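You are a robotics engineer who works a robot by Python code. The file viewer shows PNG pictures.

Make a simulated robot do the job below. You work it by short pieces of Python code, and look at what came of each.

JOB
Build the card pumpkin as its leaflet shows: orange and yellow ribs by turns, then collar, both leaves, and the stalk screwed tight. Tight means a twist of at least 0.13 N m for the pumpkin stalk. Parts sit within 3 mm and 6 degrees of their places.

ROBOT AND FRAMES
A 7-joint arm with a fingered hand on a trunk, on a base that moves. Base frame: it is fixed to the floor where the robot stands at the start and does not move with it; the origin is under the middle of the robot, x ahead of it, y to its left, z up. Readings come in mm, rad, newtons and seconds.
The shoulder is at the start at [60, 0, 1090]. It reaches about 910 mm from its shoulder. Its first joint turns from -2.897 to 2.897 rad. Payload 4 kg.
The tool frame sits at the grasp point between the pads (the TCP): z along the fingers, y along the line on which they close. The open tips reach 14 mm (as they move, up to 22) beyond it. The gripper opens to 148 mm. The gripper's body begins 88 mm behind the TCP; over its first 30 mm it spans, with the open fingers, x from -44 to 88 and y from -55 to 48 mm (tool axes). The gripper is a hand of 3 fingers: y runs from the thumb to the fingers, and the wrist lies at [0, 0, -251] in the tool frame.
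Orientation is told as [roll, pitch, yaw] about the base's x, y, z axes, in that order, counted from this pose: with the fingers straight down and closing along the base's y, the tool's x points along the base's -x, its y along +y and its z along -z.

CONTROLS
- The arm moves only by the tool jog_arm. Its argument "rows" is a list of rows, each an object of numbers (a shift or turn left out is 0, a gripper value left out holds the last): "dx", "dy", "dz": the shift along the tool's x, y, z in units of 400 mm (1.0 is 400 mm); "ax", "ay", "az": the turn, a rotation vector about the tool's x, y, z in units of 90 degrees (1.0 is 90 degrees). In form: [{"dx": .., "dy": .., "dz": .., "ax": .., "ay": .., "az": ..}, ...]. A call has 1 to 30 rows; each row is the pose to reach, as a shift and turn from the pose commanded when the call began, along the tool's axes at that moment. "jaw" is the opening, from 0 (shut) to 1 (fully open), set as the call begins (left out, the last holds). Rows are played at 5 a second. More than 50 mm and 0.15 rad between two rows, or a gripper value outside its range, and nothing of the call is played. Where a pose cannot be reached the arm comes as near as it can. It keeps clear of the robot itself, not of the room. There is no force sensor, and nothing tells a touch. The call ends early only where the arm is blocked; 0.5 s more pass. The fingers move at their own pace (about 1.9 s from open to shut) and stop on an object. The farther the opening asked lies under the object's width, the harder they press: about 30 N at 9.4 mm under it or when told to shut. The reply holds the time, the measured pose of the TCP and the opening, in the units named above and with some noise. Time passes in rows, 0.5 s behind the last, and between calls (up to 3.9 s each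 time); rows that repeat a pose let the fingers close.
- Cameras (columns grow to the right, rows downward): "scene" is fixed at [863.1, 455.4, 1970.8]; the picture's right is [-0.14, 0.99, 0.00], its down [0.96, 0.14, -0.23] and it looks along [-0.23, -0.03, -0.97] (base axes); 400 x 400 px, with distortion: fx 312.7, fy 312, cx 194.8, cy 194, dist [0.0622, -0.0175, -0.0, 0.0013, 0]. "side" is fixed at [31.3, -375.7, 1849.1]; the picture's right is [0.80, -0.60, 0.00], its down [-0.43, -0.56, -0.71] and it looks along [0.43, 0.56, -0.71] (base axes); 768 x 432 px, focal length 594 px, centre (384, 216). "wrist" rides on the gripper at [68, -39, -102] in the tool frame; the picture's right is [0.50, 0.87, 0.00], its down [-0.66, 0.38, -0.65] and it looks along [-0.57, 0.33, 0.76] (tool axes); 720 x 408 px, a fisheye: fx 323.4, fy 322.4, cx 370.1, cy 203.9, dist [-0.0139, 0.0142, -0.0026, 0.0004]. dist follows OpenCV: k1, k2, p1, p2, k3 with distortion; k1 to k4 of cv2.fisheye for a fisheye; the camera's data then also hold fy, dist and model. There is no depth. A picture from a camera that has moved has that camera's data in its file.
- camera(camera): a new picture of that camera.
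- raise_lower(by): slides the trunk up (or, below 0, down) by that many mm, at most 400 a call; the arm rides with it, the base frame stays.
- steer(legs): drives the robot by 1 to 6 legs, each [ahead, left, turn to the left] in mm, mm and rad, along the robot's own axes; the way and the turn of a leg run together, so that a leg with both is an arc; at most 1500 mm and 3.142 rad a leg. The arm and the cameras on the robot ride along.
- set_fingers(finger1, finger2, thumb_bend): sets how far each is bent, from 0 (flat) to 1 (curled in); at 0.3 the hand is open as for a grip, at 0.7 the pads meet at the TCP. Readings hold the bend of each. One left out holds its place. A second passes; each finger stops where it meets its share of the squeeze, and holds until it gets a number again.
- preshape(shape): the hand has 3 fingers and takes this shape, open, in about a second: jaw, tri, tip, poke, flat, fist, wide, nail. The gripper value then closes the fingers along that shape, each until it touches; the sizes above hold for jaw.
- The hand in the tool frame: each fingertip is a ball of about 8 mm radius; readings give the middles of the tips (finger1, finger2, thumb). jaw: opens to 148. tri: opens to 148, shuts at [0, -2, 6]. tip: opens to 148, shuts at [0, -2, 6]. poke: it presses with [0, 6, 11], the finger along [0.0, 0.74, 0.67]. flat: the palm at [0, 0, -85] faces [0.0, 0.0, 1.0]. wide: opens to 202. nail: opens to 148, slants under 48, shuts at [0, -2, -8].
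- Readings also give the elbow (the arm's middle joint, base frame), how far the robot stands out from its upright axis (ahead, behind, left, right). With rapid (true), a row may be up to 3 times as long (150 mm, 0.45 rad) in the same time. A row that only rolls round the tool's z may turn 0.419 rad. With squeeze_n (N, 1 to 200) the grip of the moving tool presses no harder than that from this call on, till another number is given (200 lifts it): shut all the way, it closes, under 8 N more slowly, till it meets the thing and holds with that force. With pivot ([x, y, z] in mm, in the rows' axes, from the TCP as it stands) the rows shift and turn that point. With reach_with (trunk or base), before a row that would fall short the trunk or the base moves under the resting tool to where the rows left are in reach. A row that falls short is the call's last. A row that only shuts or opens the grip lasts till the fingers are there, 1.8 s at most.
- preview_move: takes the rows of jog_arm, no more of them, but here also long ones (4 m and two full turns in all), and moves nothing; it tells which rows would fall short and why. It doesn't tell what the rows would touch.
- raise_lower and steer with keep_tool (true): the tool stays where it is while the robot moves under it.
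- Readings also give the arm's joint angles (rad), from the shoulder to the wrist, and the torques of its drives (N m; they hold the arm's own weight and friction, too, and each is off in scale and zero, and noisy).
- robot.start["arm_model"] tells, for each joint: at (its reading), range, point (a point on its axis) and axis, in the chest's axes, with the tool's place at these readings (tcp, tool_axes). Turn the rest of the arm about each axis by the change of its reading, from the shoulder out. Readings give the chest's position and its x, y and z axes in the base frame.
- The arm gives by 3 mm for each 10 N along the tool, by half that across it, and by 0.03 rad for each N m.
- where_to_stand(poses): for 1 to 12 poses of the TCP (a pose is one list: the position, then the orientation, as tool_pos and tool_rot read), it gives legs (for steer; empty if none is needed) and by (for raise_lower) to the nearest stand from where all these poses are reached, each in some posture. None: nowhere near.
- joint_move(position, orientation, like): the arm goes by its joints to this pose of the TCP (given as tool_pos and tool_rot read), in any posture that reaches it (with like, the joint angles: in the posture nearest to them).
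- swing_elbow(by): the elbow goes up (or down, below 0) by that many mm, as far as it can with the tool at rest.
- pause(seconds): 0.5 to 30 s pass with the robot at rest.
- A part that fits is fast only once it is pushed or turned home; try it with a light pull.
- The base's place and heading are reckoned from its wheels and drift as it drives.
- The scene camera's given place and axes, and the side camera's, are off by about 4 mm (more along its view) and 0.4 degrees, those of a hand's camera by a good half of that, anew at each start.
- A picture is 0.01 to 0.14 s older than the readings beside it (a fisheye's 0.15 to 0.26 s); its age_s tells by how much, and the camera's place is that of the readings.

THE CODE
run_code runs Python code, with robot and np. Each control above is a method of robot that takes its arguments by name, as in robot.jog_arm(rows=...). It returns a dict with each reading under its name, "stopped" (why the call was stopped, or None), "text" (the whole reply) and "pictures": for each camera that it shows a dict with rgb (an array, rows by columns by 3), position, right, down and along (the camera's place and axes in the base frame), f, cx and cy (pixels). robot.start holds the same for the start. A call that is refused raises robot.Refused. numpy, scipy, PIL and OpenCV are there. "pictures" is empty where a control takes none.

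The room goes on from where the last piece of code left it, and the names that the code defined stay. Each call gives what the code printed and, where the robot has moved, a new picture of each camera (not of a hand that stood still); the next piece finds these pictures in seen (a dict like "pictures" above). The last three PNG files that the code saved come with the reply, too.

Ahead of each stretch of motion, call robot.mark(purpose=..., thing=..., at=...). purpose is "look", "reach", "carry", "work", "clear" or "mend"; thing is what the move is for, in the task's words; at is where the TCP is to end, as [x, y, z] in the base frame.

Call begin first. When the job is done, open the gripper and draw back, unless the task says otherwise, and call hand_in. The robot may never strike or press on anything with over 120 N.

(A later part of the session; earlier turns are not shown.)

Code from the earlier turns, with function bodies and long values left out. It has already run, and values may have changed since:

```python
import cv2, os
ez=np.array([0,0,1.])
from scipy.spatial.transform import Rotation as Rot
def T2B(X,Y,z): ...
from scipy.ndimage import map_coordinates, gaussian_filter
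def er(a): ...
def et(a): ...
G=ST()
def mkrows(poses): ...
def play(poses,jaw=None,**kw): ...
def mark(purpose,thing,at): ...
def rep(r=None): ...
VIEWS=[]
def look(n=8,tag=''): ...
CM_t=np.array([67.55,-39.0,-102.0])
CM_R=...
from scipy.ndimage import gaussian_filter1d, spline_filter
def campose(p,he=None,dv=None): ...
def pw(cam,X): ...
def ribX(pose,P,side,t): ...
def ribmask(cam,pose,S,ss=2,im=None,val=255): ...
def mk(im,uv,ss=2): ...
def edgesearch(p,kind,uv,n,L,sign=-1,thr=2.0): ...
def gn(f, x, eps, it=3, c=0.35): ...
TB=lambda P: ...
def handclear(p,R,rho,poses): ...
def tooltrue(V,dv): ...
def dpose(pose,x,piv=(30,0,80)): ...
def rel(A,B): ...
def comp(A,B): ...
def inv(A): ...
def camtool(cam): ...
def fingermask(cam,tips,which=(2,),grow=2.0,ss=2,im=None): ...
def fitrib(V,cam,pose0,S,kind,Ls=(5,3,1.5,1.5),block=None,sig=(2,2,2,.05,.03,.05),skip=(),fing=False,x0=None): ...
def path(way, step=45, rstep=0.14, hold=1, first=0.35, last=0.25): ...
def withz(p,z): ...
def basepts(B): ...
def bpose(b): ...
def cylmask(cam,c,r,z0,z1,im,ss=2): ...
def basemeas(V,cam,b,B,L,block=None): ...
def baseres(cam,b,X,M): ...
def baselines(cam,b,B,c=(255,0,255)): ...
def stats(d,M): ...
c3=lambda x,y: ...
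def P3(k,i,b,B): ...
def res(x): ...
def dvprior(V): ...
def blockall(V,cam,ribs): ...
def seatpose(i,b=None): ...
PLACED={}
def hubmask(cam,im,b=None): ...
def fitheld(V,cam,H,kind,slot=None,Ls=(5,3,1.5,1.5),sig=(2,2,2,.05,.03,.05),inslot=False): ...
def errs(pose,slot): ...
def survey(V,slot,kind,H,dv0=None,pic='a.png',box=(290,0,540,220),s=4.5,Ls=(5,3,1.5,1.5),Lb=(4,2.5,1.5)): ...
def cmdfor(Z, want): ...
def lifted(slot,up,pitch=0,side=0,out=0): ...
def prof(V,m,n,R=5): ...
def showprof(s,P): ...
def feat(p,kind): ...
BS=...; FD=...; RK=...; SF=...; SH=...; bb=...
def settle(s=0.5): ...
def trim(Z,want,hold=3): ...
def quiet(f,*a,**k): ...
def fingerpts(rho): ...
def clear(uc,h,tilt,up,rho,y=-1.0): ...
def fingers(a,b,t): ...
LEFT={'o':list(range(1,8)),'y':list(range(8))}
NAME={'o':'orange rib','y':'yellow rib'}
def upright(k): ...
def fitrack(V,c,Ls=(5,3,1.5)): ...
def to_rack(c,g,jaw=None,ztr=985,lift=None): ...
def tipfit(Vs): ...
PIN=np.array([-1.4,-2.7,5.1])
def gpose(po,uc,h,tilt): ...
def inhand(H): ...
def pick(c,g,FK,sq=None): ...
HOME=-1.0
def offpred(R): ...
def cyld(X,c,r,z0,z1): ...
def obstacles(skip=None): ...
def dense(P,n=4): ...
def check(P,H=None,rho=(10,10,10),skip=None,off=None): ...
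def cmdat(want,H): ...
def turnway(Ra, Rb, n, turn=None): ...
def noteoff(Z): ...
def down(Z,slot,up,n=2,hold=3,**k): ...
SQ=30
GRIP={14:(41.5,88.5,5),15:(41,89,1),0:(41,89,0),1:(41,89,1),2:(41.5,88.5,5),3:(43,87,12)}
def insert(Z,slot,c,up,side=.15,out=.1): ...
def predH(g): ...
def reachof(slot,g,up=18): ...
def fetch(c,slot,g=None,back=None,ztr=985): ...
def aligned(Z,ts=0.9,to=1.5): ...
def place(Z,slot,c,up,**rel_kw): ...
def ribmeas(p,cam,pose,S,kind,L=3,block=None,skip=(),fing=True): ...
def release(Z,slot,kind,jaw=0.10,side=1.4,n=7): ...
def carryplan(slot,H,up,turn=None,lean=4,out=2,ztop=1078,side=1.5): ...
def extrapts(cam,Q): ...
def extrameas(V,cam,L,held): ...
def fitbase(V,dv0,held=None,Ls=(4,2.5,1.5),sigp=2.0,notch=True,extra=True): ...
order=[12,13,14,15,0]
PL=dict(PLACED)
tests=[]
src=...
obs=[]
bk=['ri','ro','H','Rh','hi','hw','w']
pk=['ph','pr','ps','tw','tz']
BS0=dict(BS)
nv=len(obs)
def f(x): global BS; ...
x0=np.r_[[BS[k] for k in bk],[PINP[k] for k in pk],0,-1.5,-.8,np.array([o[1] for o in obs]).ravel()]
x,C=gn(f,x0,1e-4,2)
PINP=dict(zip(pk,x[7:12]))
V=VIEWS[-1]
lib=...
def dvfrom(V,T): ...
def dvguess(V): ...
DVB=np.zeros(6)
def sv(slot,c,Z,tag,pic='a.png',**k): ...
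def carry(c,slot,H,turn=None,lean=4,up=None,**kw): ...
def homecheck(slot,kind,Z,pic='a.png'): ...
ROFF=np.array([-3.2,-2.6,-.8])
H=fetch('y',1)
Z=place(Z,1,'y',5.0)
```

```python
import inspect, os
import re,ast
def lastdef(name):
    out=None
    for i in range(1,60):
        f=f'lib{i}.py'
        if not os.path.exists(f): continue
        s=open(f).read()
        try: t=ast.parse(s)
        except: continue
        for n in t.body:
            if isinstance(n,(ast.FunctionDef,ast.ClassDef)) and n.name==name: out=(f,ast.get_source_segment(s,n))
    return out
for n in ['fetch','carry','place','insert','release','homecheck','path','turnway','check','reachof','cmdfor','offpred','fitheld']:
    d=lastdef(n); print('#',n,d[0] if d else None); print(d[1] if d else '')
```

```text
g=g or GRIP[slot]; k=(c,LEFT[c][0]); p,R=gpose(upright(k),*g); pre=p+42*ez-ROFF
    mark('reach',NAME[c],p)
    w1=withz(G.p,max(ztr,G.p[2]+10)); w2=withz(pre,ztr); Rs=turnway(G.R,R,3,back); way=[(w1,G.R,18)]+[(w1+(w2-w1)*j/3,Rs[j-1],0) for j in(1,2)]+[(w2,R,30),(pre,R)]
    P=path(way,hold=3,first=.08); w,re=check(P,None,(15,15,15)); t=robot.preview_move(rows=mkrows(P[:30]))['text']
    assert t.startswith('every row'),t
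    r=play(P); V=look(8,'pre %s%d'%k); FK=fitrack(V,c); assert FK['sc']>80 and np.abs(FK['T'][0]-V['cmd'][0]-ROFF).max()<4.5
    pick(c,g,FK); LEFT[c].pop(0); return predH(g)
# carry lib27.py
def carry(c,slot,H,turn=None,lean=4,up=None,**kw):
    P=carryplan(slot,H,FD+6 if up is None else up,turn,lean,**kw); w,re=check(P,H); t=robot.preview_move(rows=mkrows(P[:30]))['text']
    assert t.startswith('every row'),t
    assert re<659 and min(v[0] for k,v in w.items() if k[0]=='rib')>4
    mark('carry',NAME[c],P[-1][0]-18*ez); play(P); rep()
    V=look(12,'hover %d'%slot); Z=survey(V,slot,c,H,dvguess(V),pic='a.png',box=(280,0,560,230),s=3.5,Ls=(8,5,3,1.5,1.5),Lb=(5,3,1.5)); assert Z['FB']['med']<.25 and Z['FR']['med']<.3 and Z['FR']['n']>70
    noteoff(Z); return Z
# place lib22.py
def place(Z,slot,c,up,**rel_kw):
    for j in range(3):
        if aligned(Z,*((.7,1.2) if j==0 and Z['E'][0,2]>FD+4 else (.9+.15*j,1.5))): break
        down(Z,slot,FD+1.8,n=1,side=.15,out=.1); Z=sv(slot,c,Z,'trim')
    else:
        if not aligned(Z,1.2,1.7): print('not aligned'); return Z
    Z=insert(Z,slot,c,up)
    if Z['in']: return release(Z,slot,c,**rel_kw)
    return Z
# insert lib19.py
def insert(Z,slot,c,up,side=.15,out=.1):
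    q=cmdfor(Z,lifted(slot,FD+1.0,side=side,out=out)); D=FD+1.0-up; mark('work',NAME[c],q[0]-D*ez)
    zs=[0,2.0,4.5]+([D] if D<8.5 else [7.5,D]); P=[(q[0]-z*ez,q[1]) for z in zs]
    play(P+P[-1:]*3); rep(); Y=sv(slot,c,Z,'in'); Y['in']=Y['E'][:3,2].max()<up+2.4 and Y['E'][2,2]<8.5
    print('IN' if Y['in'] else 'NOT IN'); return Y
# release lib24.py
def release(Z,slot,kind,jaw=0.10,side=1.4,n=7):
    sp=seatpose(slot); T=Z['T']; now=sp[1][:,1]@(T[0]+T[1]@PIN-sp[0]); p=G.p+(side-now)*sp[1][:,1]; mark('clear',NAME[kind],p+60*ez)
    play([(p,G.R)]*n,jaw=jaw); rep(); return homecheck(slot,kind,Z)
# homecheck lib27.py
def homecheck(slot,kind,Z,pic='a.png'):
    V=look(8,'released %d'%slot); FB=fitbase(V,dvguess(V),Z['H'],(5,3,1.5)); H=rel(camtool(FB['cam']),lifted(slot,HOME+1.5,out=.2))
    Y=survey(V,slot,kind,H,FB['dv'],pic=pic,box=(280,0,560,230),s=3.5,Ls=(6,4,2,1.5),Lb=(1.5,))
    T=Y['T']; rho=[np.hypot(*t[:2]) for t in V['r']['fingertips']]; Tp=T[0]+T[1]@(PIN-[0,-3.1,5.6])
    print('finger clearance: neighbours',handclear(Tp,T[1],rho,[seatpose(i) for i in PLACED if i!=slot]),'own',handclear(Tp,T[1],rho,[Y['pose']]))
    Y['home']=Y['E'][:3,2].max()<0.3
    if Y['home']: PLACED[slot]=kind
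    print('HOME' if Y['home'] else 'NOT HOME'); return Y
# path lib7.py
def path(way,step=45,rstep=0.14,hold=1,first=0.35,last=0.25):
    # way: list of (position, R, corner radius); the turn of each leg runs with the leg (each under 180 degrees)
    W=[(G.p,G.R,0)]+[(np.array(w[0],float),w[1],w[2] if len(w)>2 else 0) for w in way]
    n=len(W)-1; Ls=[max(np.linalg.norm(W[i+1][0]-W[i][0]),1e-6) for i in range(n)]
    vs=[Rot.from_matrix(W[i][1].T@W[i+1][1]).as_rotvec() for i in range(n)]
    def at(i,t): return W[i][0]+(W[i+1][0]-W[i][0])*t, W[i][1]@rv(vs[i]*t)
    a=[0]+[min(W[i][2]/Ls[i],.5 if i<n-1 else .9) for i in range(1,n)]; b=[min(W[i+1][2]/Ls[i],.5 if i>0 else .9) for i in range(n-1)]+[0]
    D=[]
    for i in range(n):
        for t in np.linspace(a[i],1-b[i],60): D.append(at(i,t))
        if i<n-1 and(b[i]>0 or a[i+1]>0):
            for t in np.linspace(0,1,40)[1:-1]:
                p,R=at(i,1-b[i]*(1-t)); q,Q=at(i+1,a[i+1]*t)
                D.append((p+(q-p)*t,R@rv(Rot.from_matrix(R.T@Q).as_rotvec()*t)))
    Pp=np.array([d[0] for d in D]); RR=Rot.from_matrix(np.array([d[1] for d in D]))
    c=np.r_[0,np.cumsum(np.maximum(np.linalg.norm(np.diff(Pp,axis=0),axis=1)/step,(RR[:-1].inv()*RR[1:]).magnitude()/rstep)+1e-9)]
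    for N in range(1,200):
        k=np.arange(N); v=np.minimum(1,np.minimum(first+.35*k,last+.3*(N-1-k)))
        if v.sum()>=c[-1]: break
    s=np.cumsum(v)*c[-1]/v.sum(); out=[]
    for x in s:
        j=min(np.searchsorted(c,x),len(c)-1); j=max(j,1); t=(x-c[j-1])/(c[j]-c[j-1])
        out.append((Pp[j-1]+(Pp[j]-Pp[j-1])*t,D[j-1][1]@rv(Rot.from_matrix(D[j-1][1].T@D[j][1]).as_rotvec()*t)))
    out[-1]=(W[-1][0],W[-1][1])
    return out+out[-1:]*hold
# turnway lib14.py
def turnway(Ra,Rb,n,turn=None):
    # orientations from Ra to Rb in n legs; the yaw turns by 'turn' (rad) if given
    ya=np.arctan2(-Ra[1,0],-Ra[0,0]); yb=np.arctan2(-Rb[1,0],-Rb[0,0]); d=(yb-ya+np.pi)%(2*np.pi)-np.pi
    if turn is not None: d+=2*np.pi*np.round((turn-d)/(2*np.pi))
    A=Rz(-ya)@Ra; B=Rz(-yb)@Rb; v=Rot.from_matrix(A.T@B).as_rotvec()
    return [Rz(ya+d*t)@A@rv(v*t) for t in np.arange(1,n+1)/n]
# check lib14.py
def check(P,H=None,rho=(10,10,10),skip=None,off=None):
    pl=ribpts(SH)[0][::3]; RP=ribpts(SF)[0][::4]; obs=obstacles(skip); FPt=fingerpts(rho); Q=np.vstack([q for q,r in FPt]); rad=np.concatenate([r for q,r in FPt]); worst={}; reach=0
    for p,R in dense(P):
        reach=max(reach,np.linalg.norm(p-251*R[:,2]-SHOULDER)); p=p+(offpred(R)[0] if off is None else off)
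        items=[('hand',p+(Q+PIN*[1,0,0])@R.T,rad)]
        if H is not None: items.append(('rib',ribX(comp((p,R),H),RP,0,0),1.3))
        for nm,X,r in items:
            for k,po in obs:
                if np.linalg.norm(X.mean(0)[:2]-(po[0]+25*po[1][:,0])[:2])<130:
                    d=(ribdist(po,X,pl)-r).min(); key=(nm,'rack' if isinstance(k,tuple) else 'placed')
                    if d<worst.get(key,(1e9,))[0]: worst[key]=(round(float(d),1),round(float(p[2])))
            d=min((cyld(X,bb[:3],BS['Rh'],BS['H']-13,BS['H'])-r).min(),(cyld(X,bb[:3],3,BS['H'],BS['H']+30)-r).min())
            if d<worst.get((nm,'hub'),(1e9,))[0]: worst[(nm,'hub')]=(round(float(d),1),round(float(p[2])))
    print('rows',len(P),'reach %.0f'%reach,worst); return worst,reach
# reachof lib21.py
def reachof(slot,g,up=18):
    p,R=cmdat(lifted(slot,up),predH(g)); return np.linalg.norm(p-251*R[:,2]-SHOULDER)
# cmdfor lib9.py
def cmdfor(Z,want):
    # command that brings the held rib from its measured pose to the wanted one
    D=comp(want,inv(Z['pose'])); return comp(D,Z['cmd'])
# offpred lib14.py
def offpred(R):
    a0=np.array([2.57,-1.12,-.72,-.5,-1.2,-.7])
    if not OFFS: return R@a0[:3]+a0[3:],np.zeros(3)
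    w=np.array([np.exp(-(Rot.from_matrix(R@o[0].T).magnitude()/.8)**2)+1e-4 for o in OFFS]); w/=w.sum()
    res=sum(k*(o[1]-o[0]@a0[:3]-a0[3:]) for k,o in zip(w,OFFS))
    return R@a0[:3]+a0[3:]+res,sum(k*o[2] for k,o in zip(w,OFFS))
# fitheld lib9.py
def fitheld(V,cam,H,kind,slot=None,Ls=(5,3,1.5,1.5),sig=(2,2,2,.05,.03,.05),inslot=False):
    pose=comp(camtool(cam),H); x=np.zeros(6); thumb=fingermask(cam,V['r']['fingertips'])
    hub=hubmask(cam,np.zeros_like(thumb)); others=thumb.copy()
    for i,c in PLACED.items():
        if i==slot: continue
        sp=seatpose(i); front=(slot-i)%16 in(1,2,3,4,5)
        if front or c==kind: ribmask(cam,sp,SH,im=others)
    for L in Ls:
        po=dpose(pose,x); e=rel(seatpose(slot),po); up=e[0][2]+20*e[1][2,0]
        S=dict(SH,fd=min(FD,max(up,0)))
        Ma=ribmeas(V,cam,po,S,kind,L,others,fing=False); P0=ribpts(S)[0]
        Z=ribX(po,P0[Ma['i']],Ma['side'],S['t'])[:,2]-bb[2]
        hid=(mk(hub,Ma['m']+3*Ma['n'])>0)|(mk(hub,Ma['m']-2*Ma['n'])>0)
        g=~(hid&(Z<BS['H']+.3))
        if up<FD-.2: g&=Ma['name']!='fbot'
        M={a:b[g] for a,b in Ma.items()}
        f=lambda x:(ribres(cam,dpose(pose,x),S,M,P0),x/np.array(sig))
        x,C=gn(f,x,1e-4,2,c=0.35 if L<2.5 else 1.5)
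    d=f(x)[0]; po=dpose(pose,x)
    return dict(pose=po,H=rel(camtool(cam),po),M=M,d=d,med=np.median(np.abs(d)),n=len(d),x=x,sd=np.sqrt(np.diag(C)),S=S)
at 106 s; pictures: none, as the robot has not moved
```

```python
for n in ['fetch','pick','carryplan','gpose','predH','cmdat','lifted','down','survey','sv','aligned','handclear','fingerpts','obstacles','noteoff','dvguess','dvprior','fk','Rtool','seatpose','upright']:
    d=lastdef(n); print('#',n,d[0] if d else None); print(d[1][:260] if n=='fetch' else (d[1] if d else ''))
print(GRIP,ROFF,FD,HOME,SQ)
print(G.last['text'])
```

```text
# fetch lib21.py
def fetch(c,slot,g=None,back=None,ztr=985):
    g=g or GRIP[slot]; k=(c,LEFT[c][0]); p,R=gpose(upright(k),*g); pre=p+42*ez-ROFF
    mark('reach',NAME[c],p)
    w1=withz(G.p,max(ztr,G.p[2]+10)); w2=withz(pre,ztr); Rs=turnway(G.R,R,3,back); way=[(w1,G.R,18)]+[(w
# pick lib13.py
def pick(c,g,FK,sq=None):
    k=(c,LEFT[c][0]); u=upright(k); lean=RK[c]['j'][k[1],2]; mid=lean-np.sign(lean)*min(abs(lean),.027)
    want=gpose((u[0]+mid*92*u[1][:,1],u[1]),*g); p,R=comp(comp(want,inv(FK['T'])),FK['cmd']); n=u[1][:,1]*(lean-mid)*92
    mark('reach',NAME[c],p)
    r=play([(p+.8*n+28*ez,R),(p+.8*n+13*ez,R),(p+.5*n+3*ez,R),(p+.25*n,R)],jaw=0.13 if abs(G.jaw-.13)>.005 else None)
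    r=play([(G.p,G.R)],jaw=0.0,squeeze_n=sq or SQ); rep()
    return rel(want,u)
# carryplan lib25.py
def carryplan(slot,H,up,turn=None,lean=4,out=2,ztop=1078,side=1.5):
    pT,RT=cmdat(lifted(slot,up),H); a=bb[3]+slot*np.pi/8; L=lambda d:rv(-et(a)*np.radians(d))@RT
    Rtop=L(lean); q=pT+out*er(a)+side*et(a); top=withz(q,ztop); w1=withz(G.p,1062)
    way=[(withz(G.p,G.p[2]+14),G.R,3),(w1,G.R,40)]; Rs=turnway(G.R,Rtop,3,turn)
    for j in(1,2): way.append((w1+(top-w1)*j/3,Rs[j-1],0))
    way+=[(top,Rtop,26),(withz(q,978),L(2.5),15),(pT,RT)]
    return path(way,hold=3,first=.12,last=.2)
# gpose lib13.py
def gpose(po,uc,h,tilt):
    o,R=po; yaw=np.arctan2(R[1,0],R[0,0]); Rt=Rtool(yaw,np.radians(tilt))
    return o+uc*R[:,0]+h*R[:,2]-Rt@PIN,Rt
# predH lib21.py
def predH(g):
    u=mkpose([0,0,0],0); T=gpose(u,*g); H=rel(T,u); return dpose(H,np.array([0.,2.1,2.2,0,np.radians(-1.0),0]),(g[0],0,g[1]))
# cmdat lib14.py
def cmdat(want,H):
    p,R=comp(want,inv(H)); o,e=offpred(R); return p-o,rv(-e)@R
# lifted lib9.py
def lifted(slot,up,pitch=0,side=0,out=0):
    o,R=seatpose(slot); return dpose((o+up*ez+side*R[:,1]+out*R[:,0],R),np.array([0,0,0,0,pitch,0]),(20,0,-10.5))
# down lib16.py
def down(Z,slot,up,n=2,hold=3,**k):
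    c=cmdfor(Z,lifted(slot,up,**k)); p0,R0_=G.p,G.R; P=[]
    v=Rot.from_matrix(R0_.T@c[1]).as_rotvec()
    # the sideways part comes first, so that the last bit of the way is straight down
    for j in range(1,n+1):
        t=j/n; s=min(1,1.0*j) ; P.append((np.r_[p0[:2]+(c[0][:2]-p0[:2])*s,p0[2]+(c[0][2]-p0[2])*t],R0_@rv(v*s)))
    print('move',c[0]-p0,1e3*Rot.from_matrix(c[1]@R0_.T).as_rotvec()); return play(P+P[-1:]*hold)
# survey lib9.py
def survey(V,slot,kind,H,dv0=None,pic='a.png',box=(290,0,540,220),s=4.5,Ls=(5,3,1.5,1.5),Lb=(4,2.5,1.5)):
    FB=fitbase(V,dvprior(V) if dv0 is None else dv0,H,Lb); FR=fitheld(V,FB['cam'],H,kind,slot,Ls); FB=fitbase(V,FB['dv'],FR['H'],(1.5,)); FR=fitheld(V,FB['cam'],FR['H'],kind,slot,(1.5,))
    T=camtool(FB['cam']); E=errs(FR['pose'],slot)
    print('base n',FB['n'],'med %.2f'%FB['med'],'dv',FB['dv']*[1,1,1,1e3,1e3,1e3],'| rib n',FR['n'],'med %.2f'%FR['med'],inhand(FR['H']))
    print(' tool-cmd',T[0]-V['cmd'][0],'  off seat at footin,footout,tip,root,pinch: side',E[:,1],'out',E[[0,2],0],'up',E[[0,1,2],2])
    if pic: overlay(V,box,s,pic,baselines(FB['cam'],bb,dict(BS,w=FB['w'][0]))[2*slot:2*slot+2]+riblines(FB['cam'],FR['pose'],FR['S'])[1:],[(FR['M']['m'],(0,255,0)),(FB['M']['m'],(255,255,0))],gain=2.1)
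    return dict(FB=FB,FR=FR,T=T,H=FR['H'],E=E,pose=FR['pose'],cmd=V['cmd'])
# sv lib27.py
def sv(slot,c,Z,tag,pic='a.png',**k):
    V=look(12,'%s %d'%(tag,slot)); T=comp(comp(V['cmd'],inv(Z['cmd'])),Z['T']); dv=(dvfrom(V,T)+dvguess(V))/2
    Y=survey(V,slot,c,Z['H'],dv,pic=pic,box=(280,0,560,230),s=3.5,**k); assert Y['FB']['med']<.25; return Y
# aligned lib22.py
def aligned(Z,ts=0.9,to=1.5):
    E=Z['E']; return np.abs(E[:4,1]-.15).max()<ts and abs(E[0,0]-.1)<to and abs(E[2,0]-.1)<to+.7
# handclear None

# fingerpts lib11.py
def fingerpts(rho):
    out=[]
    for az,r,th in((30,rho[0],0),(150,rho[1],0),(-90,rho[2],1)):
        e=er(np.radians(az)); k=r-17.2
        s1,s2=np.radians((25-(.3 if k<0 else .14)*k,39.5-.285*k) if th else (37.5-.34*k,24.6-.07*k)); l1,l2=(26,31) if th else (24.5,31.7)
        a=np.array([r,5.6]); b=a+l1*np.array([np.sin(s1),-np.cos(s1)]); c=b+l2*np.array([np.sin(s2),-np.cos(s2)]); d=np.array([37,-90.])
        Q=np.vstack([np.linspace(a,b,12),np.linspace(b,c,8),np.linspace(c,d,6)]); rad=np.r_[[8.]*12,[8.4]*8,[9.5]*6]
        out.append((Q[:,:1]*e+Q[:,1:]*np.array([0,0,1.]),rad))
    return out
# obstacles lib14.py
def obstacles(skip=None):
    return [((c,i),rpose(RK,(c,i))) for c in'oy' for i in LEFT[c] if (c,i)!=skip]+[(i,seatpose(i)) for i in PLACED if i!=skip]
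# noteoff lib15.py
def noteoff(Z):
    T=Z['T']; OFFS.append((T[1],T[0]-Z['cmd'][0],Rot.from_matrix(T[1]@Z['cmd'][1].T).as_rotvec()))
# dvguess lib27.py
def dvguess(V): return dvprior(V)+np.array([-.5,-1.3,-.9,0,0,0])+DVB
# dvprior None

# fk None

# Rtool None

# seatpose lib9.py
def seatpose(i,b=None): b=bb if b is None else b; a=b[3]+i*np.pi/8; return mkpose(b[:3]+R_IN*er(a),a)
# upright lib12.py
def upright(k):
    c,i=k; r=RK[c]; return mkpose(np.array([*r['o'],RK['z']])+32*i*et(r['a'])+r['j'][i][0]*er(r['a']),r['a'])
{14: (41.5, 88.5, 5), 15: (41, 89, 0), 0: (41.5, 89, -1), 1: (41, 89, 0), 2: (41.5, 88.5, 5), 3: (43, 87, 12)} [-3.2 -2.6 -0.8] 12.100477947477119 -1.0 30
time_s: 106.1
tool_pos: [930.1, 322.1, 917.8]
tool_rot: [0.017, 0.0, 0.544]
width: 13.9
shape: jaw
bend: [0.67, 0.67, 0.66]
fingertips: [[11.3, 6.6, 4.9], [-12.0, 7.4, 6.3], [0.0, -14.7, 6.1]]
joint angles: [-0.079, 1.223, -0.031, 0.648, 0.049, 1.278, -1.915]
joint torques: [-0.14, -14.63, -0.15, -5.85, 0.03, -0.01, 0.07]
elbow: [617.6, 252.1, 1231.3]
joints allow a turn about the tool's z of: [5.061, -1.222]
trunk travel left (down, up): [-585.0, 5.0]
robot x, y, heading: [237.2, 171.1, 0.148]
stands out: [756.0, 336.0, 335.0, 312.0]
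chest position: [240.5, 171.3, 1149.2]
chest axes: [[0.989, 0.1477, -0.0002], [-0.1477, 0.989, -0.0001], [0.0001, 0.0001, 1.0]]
at 106 s; pictures: none, as the robot has not moved
```

```python
H=fetch('o',2); Z=carry('o',2,H,lean=6,out=3.5)
```

```text
rows 17 reach 651 {('hand', 'placed'): (0.3, 920), ('hand', 'hub'): (12.5, 984), ('hand', 'rack'): (8.9, 953)}
rack fit: own inliers 148 n 354 med 0.17 leans [ 3.2   2.02  1.98 -1.14] tool-cmd [-4.83 -2.84 -1.1 ] [-3.78  1.62  2.86]
t 112.1 stop None pos [594.   93.9 909.7] err [-0.16 -0.34 -1.78] rot err(mrad) [-3.06  3.49  1.98] w 2.9 bend [0.71, 0.71, 0.69] 
  tips [[6.6, 3.8, 5.7], [-5.6, 4.1, 5.3], [-0.3, -8.6, 6.0]] q [0.199, 0.419, -0.227, 2.334, 0.122, 0.485, -2.096] tq [-0.38, -6.85, -0.54, -2.69, -0.03, 0.02, 0.09] trunk 5.0
rows 22 reach 656 {('hand', 'rack'): (7.8, 912), ('hand', 'hub'): (23.4, 932), ('rib', 'rack'): (25.4, 1066), ('rib', 'hub'): (6.0, 932), ('hand', 'placed'): (6.8, 932), ('rib', 'placed'): (7.6, 932)}
t 116.6 stop None pos [912.8 341.8 931.8] err [-0.01  0.57 -1.03] rot err(mrad) [ 1.89 -4.57  3.5 ] w 3.5 bend [0.71, 0.71, 0.69] 
  tips [[5.5, 4.4, 3.8], [-4.0, 3.7, 3.6], [0.2, -7.4, 4.9]] q [-0.138, 1.248, -0.014, 0.559, -0.047, 1.419, -2.204] tq [-0.11, -15.17, -0.21, -5.68, -0.09, 0.01, 0.03] trunk 5.0
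base n 258 med 0.13 dv [-0.23 -1.15 -0.99  0.99  1.1   0.16] | rib n 146 med 0.17 pinch (u,n,h) [43.16 -1.91 85.59]  rot(deg) [-0.18 -5.62 -0.53]
 tool-cmd [-2.35 -4.76 -0.63]   off seat at footin,footout,tip,root,pinch: side [1.2  1.67 0.85 0.98 1.49] out [-2.77 -2.41] up [19.   18.87 19.05]
at 117 s; pictures: scene, wrist, side, a.png
```

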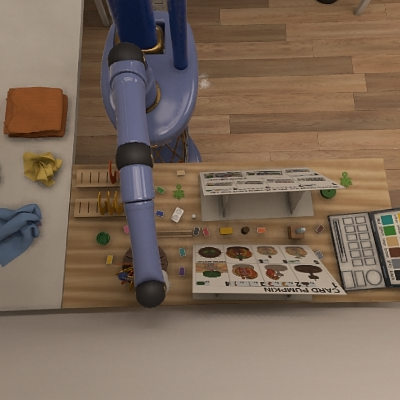

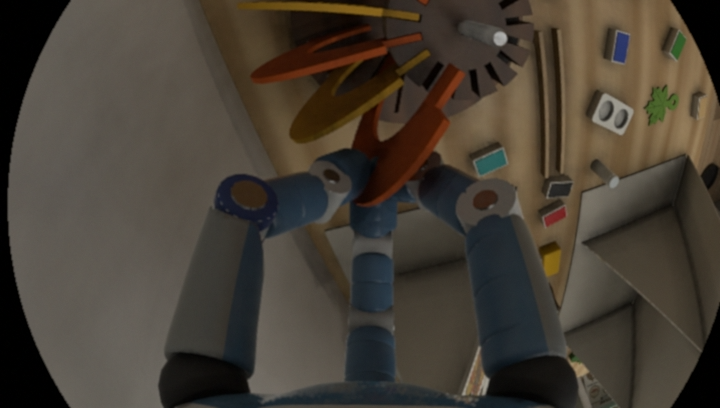

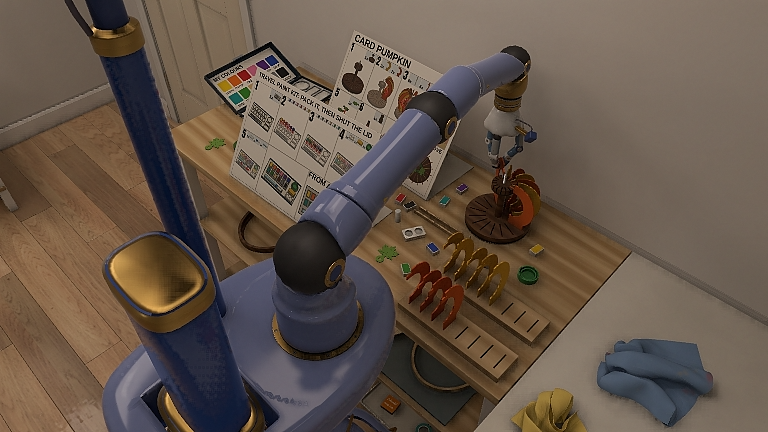

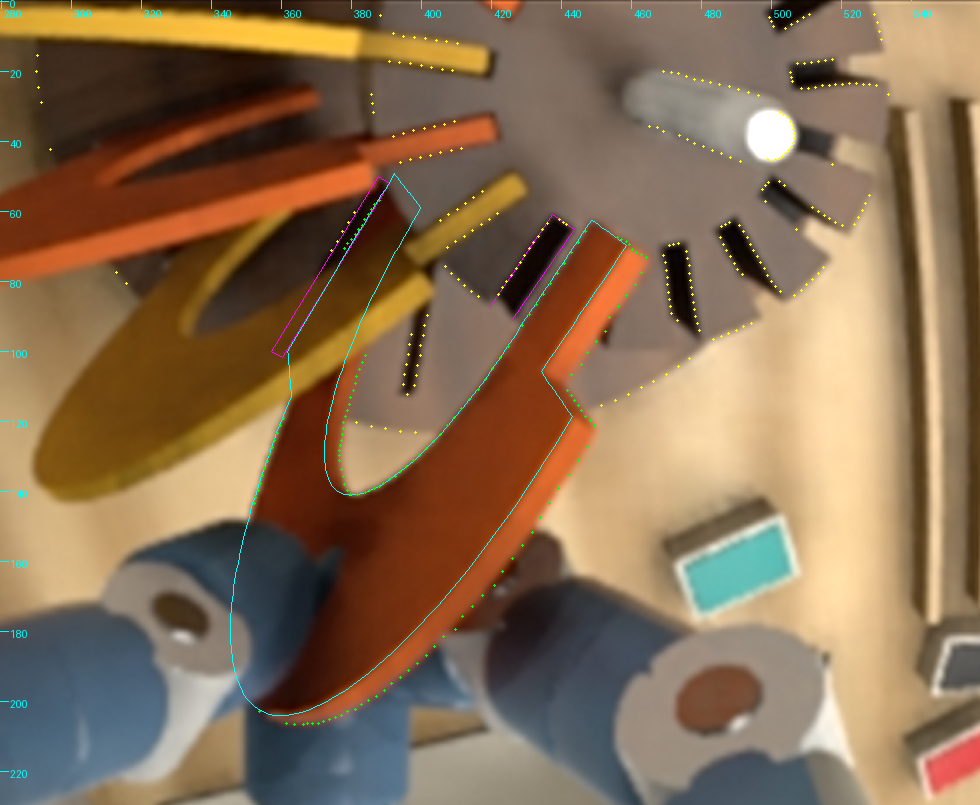

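```python
Z=place(Z,2,'o',5.0); print(PLACED)
```

```text
move [ 2.68  1.16 -4.95] [  1.6   -3.42 -11.83]
base n 242 med 0.16 dv [-1.81 -0.33 -1.2   0.85  0.8  -0.14] | rib n 140 med 0.18 pinch (u,n,h) [43.23 -1.86 85.38]  rot(deg) [-0.26 -5.64 -0.59]
 tool-cmd [-2.19 -5.28 -1.31]   off seat at footin,footout,tip,root,pinch: side [-0.   -0.15 -0.23 -0.27 -0.4 ] out [-0.56 -0.26] up [13.57 13.45 13.6 ]
t 119.0 stop None pos [915.5 342.3 920.2] err [ 0.26 -0.73  0.75] rot err(mrad) [-2.78  4.46 -3.29] w 3.5 bend [0.71, 0.71, 0.69] 
  tips [[5.5, 4.4, 3.8], [-4.0, 3.7, 3.6], [0.2, -7.4, 4.9]] q [-0.138, 1.297, -0.014, 0.496, -0.045, 1.433, -2.189] tq [-0.11, -15.11, -0.26, -5.98, -0.1, 0.02, 0.05] trunk 5.0
base n 251 med 0.11 dv [-1.07 -1.82 -1.48  0.5   0.12 -1.37] | rib n 104 med 0.11 pinch (u,n,h) [43.19 -1.9  85.39]  rot(deg) [-0.39 -5.7  -0.35]
 tool-cmd [-1.61 -5.2  -0.04]   off seat at footin,footout,tip,root,pinch: side [ 0.71  0.4   0.2   0.12 -0.15] out [0.31 0.55] up [6.38 6.29 6.41]
IN
t 120.9 stop None pos [912.2 345.5 919.1] err [-0.28  0.36 -0.35] rot err(mrad) [-2.78  4.46 -3.29] w 14.1 bend [0.67, 0.67, 0.66] 
  tips [[11.9, 7.2, 4.9], [-12.0, 7.5, 6.3], [0.0, -15.2, 6.0]] q [-0.143, 1.276, -0.014, 0.538, -0.045, 1.412, -2.183] tq [-0.24, -14.81, -0.07, -6.0, -0.1, 0.09, 0.03] trunk 5.0
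base n 250 med 0.11 dv [-0.2  -1.69 -1.04  0.79 -0.34 -0.37] | rib n 90 med 0.17 pinch (u,n,h) [43.76  0.29 94.09]  rot(deg) [ 0.21 -6.25 -1.48]
 tool-cmd [-1.43 -4.99  0.5 ]   off seat at footin,footout,tip,root,pinch: side [0.16 0.63 0.41 0.54 1.01] out [1.01 0.23] up [-2.21 -1.92 -2.32]
finger clearance: neighbours [25.26 34.31  3.93] own [1.35 1.6  2.5 ]
HOME
{12: 'o', 13: 'y', 14: 'o', 15: 'y', 0: 'o', 1: 'y', 2: 'o'}
at 121 s; pictures: scene, wrist, side, a.png
```

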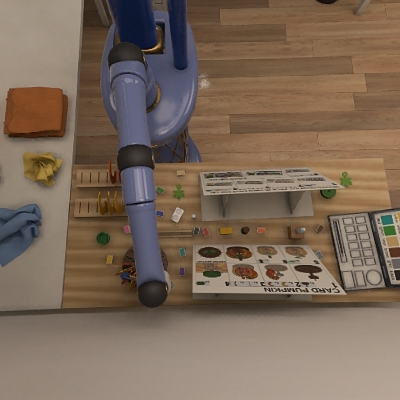

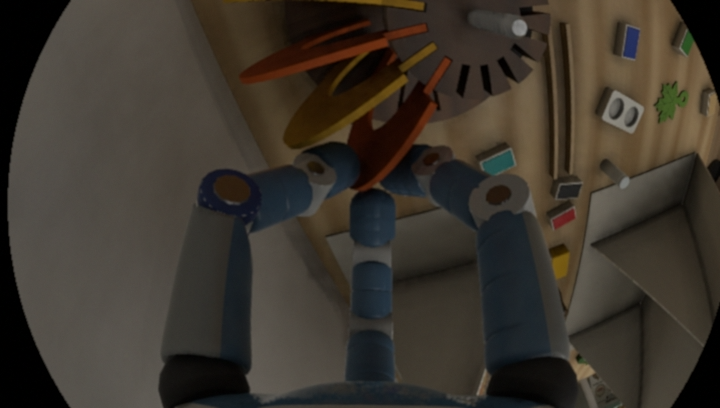

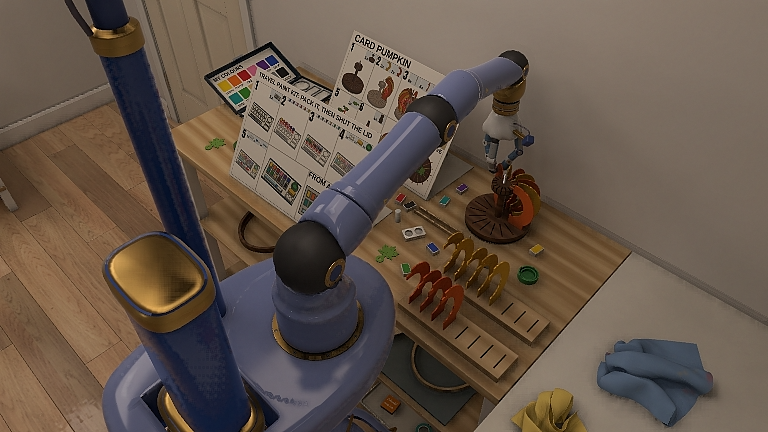

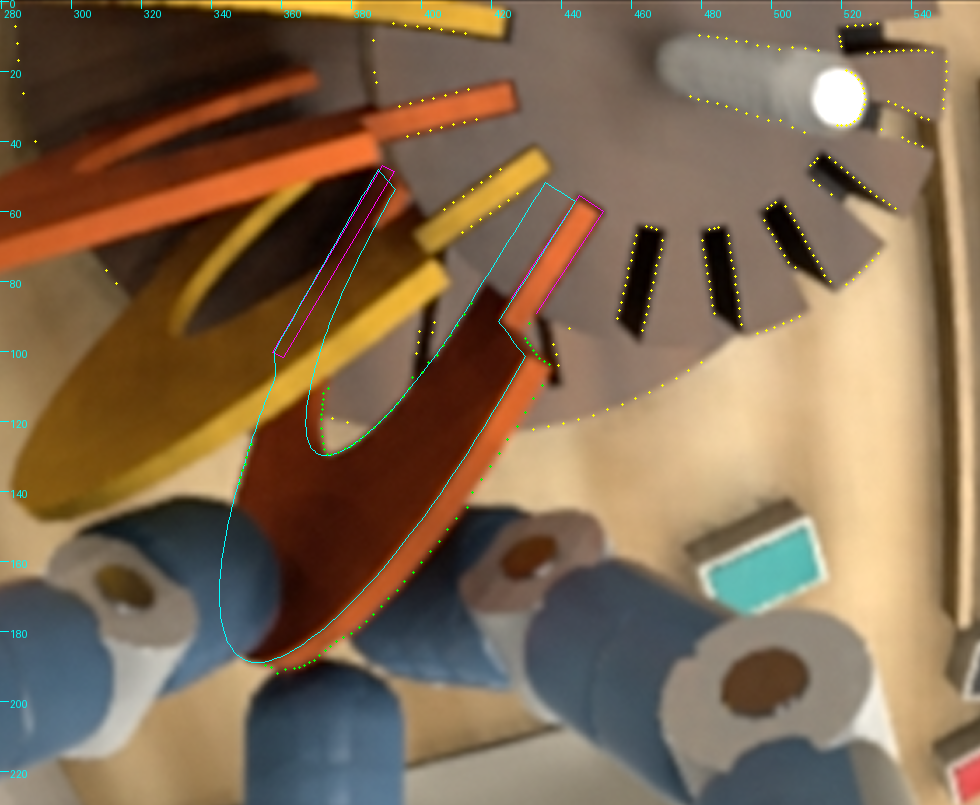

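```python
src='''
def rectdist(X,a,u,v):
    # distance of points to the rectangle a+s*u+t*v
    s=np.clip((X-a)@u/(u@u),0,1); t=np.clip((X-a)@v/(v@v),0,1); return np.linalg.norm(X-a-s[:,None]*u-t[:,None]*v,axis=1)
def rect(X0,z0,X1,z1,Y0,Y1):
    a=T2B(X0,Y0,z0); return (a,T2B(X1,Y0,z1)-a,T2B(X0,Y1,z0)-a)
ENV={'pumpkin leaflet':rect(838,805,985,1068,314,760),'paint leaflet':rect(542,805,705,1073,340,770),'wall':rect(1060,700,1060,2000,-600,1500)}
def handpts(rho=(15,15,15)):
    FPt=fingerpts(rho); Q=np.vstack([q for q,r in FPt]); rad=np.concatenate([r for q,r in FPt])
    zs=np.linspace(-112,-251,9); B=np.c_[np.zeros(9),np.zeros(9),zs]
    return np.vstack([Q,B,[[68,-39,-112]],[[45,-26,-125]]]),np.r_[rad,[52.]*9,30,30]
def envcheck(P,rho=(15,15,15),show=True):
    Q,rad=handpts(rho); w={}
    for p,R in dense(P):
        X=p+Q@R.T
        for k,r in ENV.items():
            d=(rectdist(X,*r)-rad).min()
            if d<w.get(k,1e9): w[k]=round(float(d))
    if show: print('room',w)
    return min(w.values())
def pv(P):
    n=int(np.ceil(len(P)/29)); S=P[n-1::n]
    if S[-1] is not P[-1]: S=S+[P[-1]]
    return robot.preview_move(rows=mkrows(S))['text']
def fetchplan(c,slot,g=None,back=None,ztr=985):
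    g=g or GRIP[slot]; k=(c,LEFT[c][0]); p,R=gpose(upright(k),*g); pre=p+42*ez-ROFF
    w1=withz(G.p,max(ztr,G.p[2]+10)); w2=withz(pre,ztr); Rs=turnway(G.R,R,3,back); way=[(w1,G.R,18)]+[(w1+(w2-w1)*j/3,Rs[j-1],0) for j in(1,2)]+[(w2,R,30),(pre,R)]
    return path(way,hold=3,first=.08),p,k,g
def fetch(c,slot,g=None,back=None,ztr=985):
    P,p,k,g=fetchplan(c,slot,g,back,ztr); w,re=check(P,None,(15,15,15)); t=pv(P)
    assert t.startswith('every row'),t
    assert envcheck(P)>12
    mark('reach',NAME[c],p)
    r=play(P); V=look(8,'pre %s%d'%k); FK=fitrack(V,c); assert FK['sc']>80 and np.abs(FK['T'][0]-V['cmd'][0]-ROFF).max()<4.5
    pick(c,g,FK); LEFT[c].pop(0); return predH(g)
def carry(c,slot,H,turn=None,lean=4,up=None,minrib=4,**kw):
    P=carryplan(slot,H,FD+6 if up is None else up,turn,lean,**kw); w,re=check(P,H); t=pv(P)
    assert t.startswith('every row'),t
    assert re<659 and min(v[0] for k,v in w.items() if k[0]=='rib')>minrib and envcheck(P)>12
    mark('carry',NAME[c],P[-1][0]-18*ez); play(P); rep()
    V=look(12,'hover %d'%slot); Z=survey(V,slot,c,H,dvguess(V),pic='a.png',box=(280,0,560,230),s=3.5,Ls=(8,5,3,1.5,1.5),Lb=(5,3,1.5)); assert Z['FB']['med']<.25 and Z['FR']['med']<.3 and Z['FR']['n']>70
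    noteoff(Z); return Z
'''
open('lib28.py','w').write(src); exec(src)
print({c:np.degrees(RK[c]['a']) for c in 'oy'})
GS={5:(41.5,88.5,5),12:(43,87,12),15:(43,87,15),20:(44,86.5,20),25:(45,86,25),30:(45.5,86,30),40:(47,85,40),45:(48,83,45)}
for slot in range(3,12):
    placed=[12,13,14,15,0,1]+list(range(2,slot)); out=[]
    for t,g in GS.items():
        Hh=predH(g); T=comp(lifted(slot,5),inv(Hh)); Tp=T[0]+T[1]@(PIN-[0,-3.1,5.6])
        cl=handclear(Tp,T[1],(7,7,8),[seatpose(i) for i in placed])
        out.append('%d: re%.0f cl%s env%d'%(t,reachof(slot,g),np.round(cl).astype(int).tolist(),envcheck([cmdat(lifted(slot,5),Hh)]*2,show=False)))
    print(slot,' | '.join(out))
```

```text
{'o': np.float64(8.811411118181198), 'y': np.float64(9.016813877351494)}
3 5: re629 cl[20, 25, 4] env39 | 12: re647 cl[21, 25, 6] env21 | 15: re654 cl[21, 25, 7] env12 | 20: re667 cl[21, 25, 8] env-4 | 25: re681 cl[22, 26, 9] env-21 | 30: re694 cl[22, 26, 10] env-36 | 40: re719 cl[23, 26, 11] env-49 | 45: re732 cl[23, 26, 12] env-46
4 5: re593 cl[20, 25, 4] env42 | 12: re600 cl[21, 25, 6] env31 | 15: re604 cl[21, 25, 7] env26 | 20: re610 cl[21, 25, 8] env17 | 25: re617 cl[22, 26, 9] env8 | 30: re624 cl[22, 26, 10] env0 | 40: re640 cl[23, 26, 11] env-14 | 45: re648 cl[23, 26, 12] env-22
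5 5: re555 cl[20, 25, 4] env47 | 12: re549 cl[21, 25, 6] env42 | 15: re548 cl[21, 25, 7] env39 | 20: re546 cl[21, 25, 8] env34 | 25: re545 cl[22, 26, 9] env29 | 30: re545 cl[22, 26, 10] env25 | 40: re547 cl[23, 26, 11] env15 | 45: re550 cl[23, 26, 12] env10
6 5: re519 cl[20, 25, 4] env52 | 12: re501 cl[21, 25, 6] env48 | 15: re494 cl[21, 25, 7] env47 | 20: re483 cl[21, 25, 8] env44 | 25: re474 cl[22, 26, 9] env41 | 30: re465 cl[22, 26, 10] env38 | 40: re453 cl[23, 26, 11] env-6 | 45: re449 cl[23, 26, 12] env-30
7 5: re492 cl[20, 25, 4] env59 | 12: re464 cl[21, 25, 6] env55 | 15: re453 cl[21, 25, 7] env54 | 20: re434 cl[21, 25, 8] env52 | 25: re416 cl[22, 26, 9] env50 | 30: re400 cl[22, 26, 10] env48 | 40: re373 cl[23, 26, 11] env43 | 45: re362 cl[23, 26, 12] env24
8 5: re480 cl[20, 25, 4] env66 | 12: re447 cl[21, 25, 6] env63 | 15: re434 cl[21, 25, 7] env62 | 20: re412 cl[21, 25, 8] env60 | 25: re390 cl[22, 26, 9] env59 | 30: re371 cl[22, 26, 10] env57 | 40: re335 cl[23, 26, 11] env54 | 45: re320 cl[23, 26, 12] env52
9 5: re488 cl[20, 25, 4] env72 | 12: re458 cl[21, 25, 6] env71 | 15: re447 cl[21, 25, 7] env70 | 20: re427 cl[21, 25, 8] env69 | 25: re408 cl[22, 26, 9] env68 | 30: re390 cl[22, 26, 10] env67 | 40: re360 cl[23, 26, 11] env65 | 45: re349 cl[23, 26, 12] env63
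10 5: re512 cl[16, 25, 4] env55 | 12: re491 cl[20, 25, 6] env51 | 15: re484 cl[21, 25, 7] env49 | 20: re471 cl[21, 25, 8] env47 | 25: re459 cl[22, 26, 9] env44 | 30: re449 cl[22, 26, 10] env41 | 40: re434 cl[23, 26, 11] env35 | 45: re429 cl[23, 26, 12] env32
11 5: re546 cl[-2, 16, 4] env49 | 12: re539 cl[0, 17, 6] env43 | 15: re536 cl[1, 17, 7] env41 | 20: re532 cl[3, 17, 8] env36 | 25: re529 cl[4, 17, 9] env32 | 30: re527 cl[6, 17, 10] env28 | 40: re527 cl[9, 18, 11] env20 | 45: re529 cl[11, 18, 12] env15
at 121 s; pictures: none, as the robot has not moved
```

```python
GRIP.update({3:GS[12],4:GS[12],5:GS[15],6:GS[15],7:GS[15],8:GS[15],9:GS[15],10:GS[20],11:GS[40]})
H=fetch('y',3); Z=carry('y',3,H,lean=5,out=3.5)
```

```text
rows 15 reach 657 {('hand', 'placed'): (1.7, 920), ('hand', 'hub'): (13.0, 984), ('hand', 'rack'): (12.0, 952)}
room {'pumpkin leaflet': 49, 'paint leaflet': 217, 'wall': 36}
rack fit: own inliers 155 n 345 med 0.16 leans [ 3.11  1.81 -1.42  1.82] tool-cmd [-3.09 -3.31  0.51] [-6.87  1.79  1.08]
t 126.3 stop None pos [708.5 111.3 906.5] err [ 0.35 -1.6  -1.96] rot err(mrad) [ 0.43 -0.53 -0.74] w 0.8 bend [0.7, 0.7, 0.7] 
  tips [[6.0, 5.9, 5.1], [-6.1, 4.9, 5.4], [-0.1, -9.0, 5.6]] q [0.133, 0.689, -0.192, 1.815, 0.089, 0.848, -1.941] tq [-0.24, -10.07, -0.85, -3.89, -0.07, 0.19, 0.06] trunk 5.0
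rows 21 reach 652 {('hand', 'rack'): (6.9, 909), ('hand', 'hub'): (26.5, 931), ('rib', 'rack'): (24.5, 1042), ('rib', 'hub'): (6.1, 931), ('hand', 'placed'): (7.7, 931), ('rib', 'placed'): (7.6, 931)}
room {'pumpkin leaflet': 24, 'paint leaflet': 204, 'wall': 53}
t 130.7 stop None pos [886.4 354.8 931.4] err [-1.97 -0.03  0.26] rot err(mrad) [3.19 4.63 2.11] w 1.5 bend [0.71, 0.71, 0.7] 
  tips [[5.6, 5.1, 5.1], [-4.3, 5.4, 4.7], [-0.2, -7.1, 5.2]] q [-0.211, 1.197, 0.01, 0.684, -0.19, 1.405, -2.475] tq [-0.27, -14.9, -0.16, -5.67, -0.23, 0.04, 0.07] trunk 5.0
base n 297 med 0.11 dv [-1.   -2.8   0.19  1.15 -0.02 -2.22] | rib n 150 med 0.17 pinch (u,n,h) [43.72 -2.13 82.78]  rot(deg) [ -0.16 -11.53  -0.24]
 tool-cmd [-1.76 -4.6  -0.63]   off seat at footin,footout,tip,root,pinch: side [2.3  2.41 1.12 1.15 1.35] out [-3.16 -0.53] up [21.01 20.03 21.31]
at 131 s; pictures: scene, wrist, side, a.png
```

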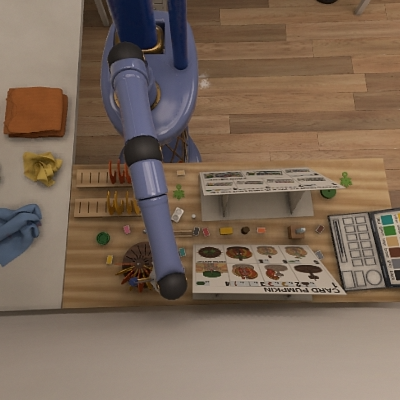

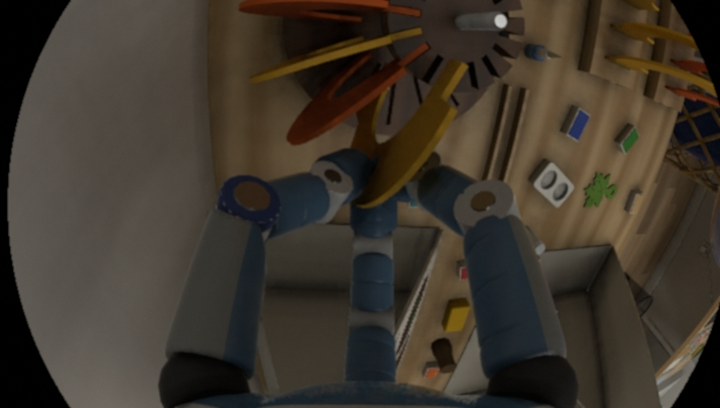

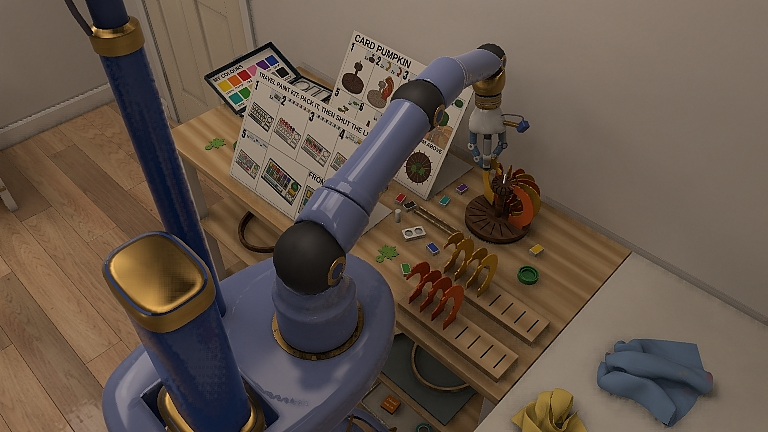

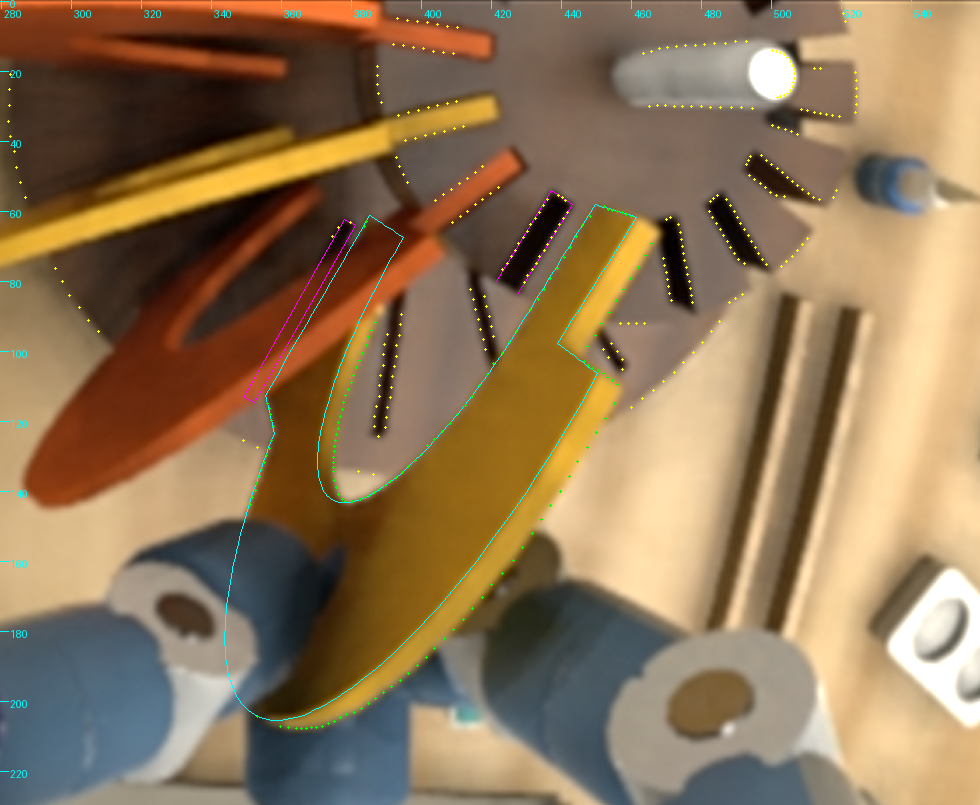

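```python
Z=place(Z,3,'y',5.0); print(PLACED)
```

```text
move [ 1.37  0.47 -5.9 ] [ 20.95 -16.61  -2.58]
base n 272 med 0.12 dv [-1.16 -1.41 -0.43  0.9  -1.05 -2.88] | rib n 149 med 0.13 pinch (u,n,h) [43.71 -2.14 82.79]  rot(deg) [ -0.19 -11.46  -0.29]
 tool-cmd [-0.83 -4.13  1.68]   off seat at footin,footout,tip,root,pinch: side [-1.27 -1.12 -0.82 -0.78 -0.65] out [0.44 0.81] up [16.49 16.35 16.54]
move [-0.92 -0.46 -2.42] [ 4.62  3.66 -3.86]
base n 261 med 0.10 dv [-0.71 -2.65 -1.11  1.23 -0.25 -0.74] | rib n 143 med 0.13 pinch (u,n,h) [43.66 -2.15 82.84]  rot(deg) [ -0.21 -11.56  -0.2 ]
 tool-cmd [-0.12 -4.97  0.09]   off seat at footin,footout,tip,root,pinch: side [-0.51 -0.78 -0.35 -0.42 -0.71] out [ 0.07 -0.53] up [12.03 12.25 11.95]
t 134.0 stop None pos [888.4 355.4 915.9] err [ 0.32 -0.24  0.36] rot err(mrad) [-0.54  4.08 -0.59] w 1.5 bend [0.71, 0.71, 0.7] 
  tips [[5.6, 5.1, 5.1], [-4.3, 5.4, 4.7], [-0.2, -7.1, 5.2]] q [-0.204, 1.201, 0.017, 0.721, -0.188, 1.347, -2.471] tq [0.01, -14.3, -0.31, -5.84, -0.36, 0.05, 0.05] trunk 5.0
base n 256 med 0.11 dv [-1.1  -1.63 -0.16  1.58 -0.99 -3.2 ] | rib n 110 med 0.11 pinch (u,n,h) [43.72 -2.1  82.58]  rot(deg) [ -0.35 -12.06   0.27]
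 tool-cmd [ 0.23 -5.8  -0.02]   off seat at footin,footout,tip,root,pinch: side [ 0.42  0.13 -0.04 -0.12 -0.39] out [-0.44 -0.71] up [5.02 5.12 4.98]
IN
t 135.5 stop None pos [883.3 356.7 915.7] err [-1.01  0.07  0.16] rot err(mrad) [-2.48  4.59 -0.59] w 14.8 bend [0.66, 0.67, 0.66] 
  tips [[12.8, 7.5, 6.4], [-12.7, 6.7, 6.4], [-0.1, -14.8, 6.1]] q [-0.208, 1.175, 0.017, 0.773, -0.188, 1.323, -2.461] tq [-0.25, -14.46, -0.21, -5.9, -0.25, 0.11, 0.06] trunk 5.0
base n 260 med 0.11 dv [-2.12 -2.65 -1.09  0.06  0.46 -6.75] | rib n 101 med 0.15 pinch (u,n,h) [42.96  1.1  89.41]  rot(deg) [  0.27 -12.07  -0.98]
 tool-cmd [-0.53 -5.82 -0.08]   off seat at footin,footout,tip,root,pinch: side [0.22 0.66 0.42 0.54 0.97] out [ 0.29 -0.17] up [-1.95 -1.78 -2.01]
finger clearance: neighbours [25.59 34.68  3.86] own [2.53 1.87 1.3 ]
HOME
{12: 'o', 13: 'y', 14: 'o', 15: 'y', 0: 'o', 1: 'y', 2: 'o', 3: 'y'}
at 136 s; pictures: scene, wrist, side, a.png
```

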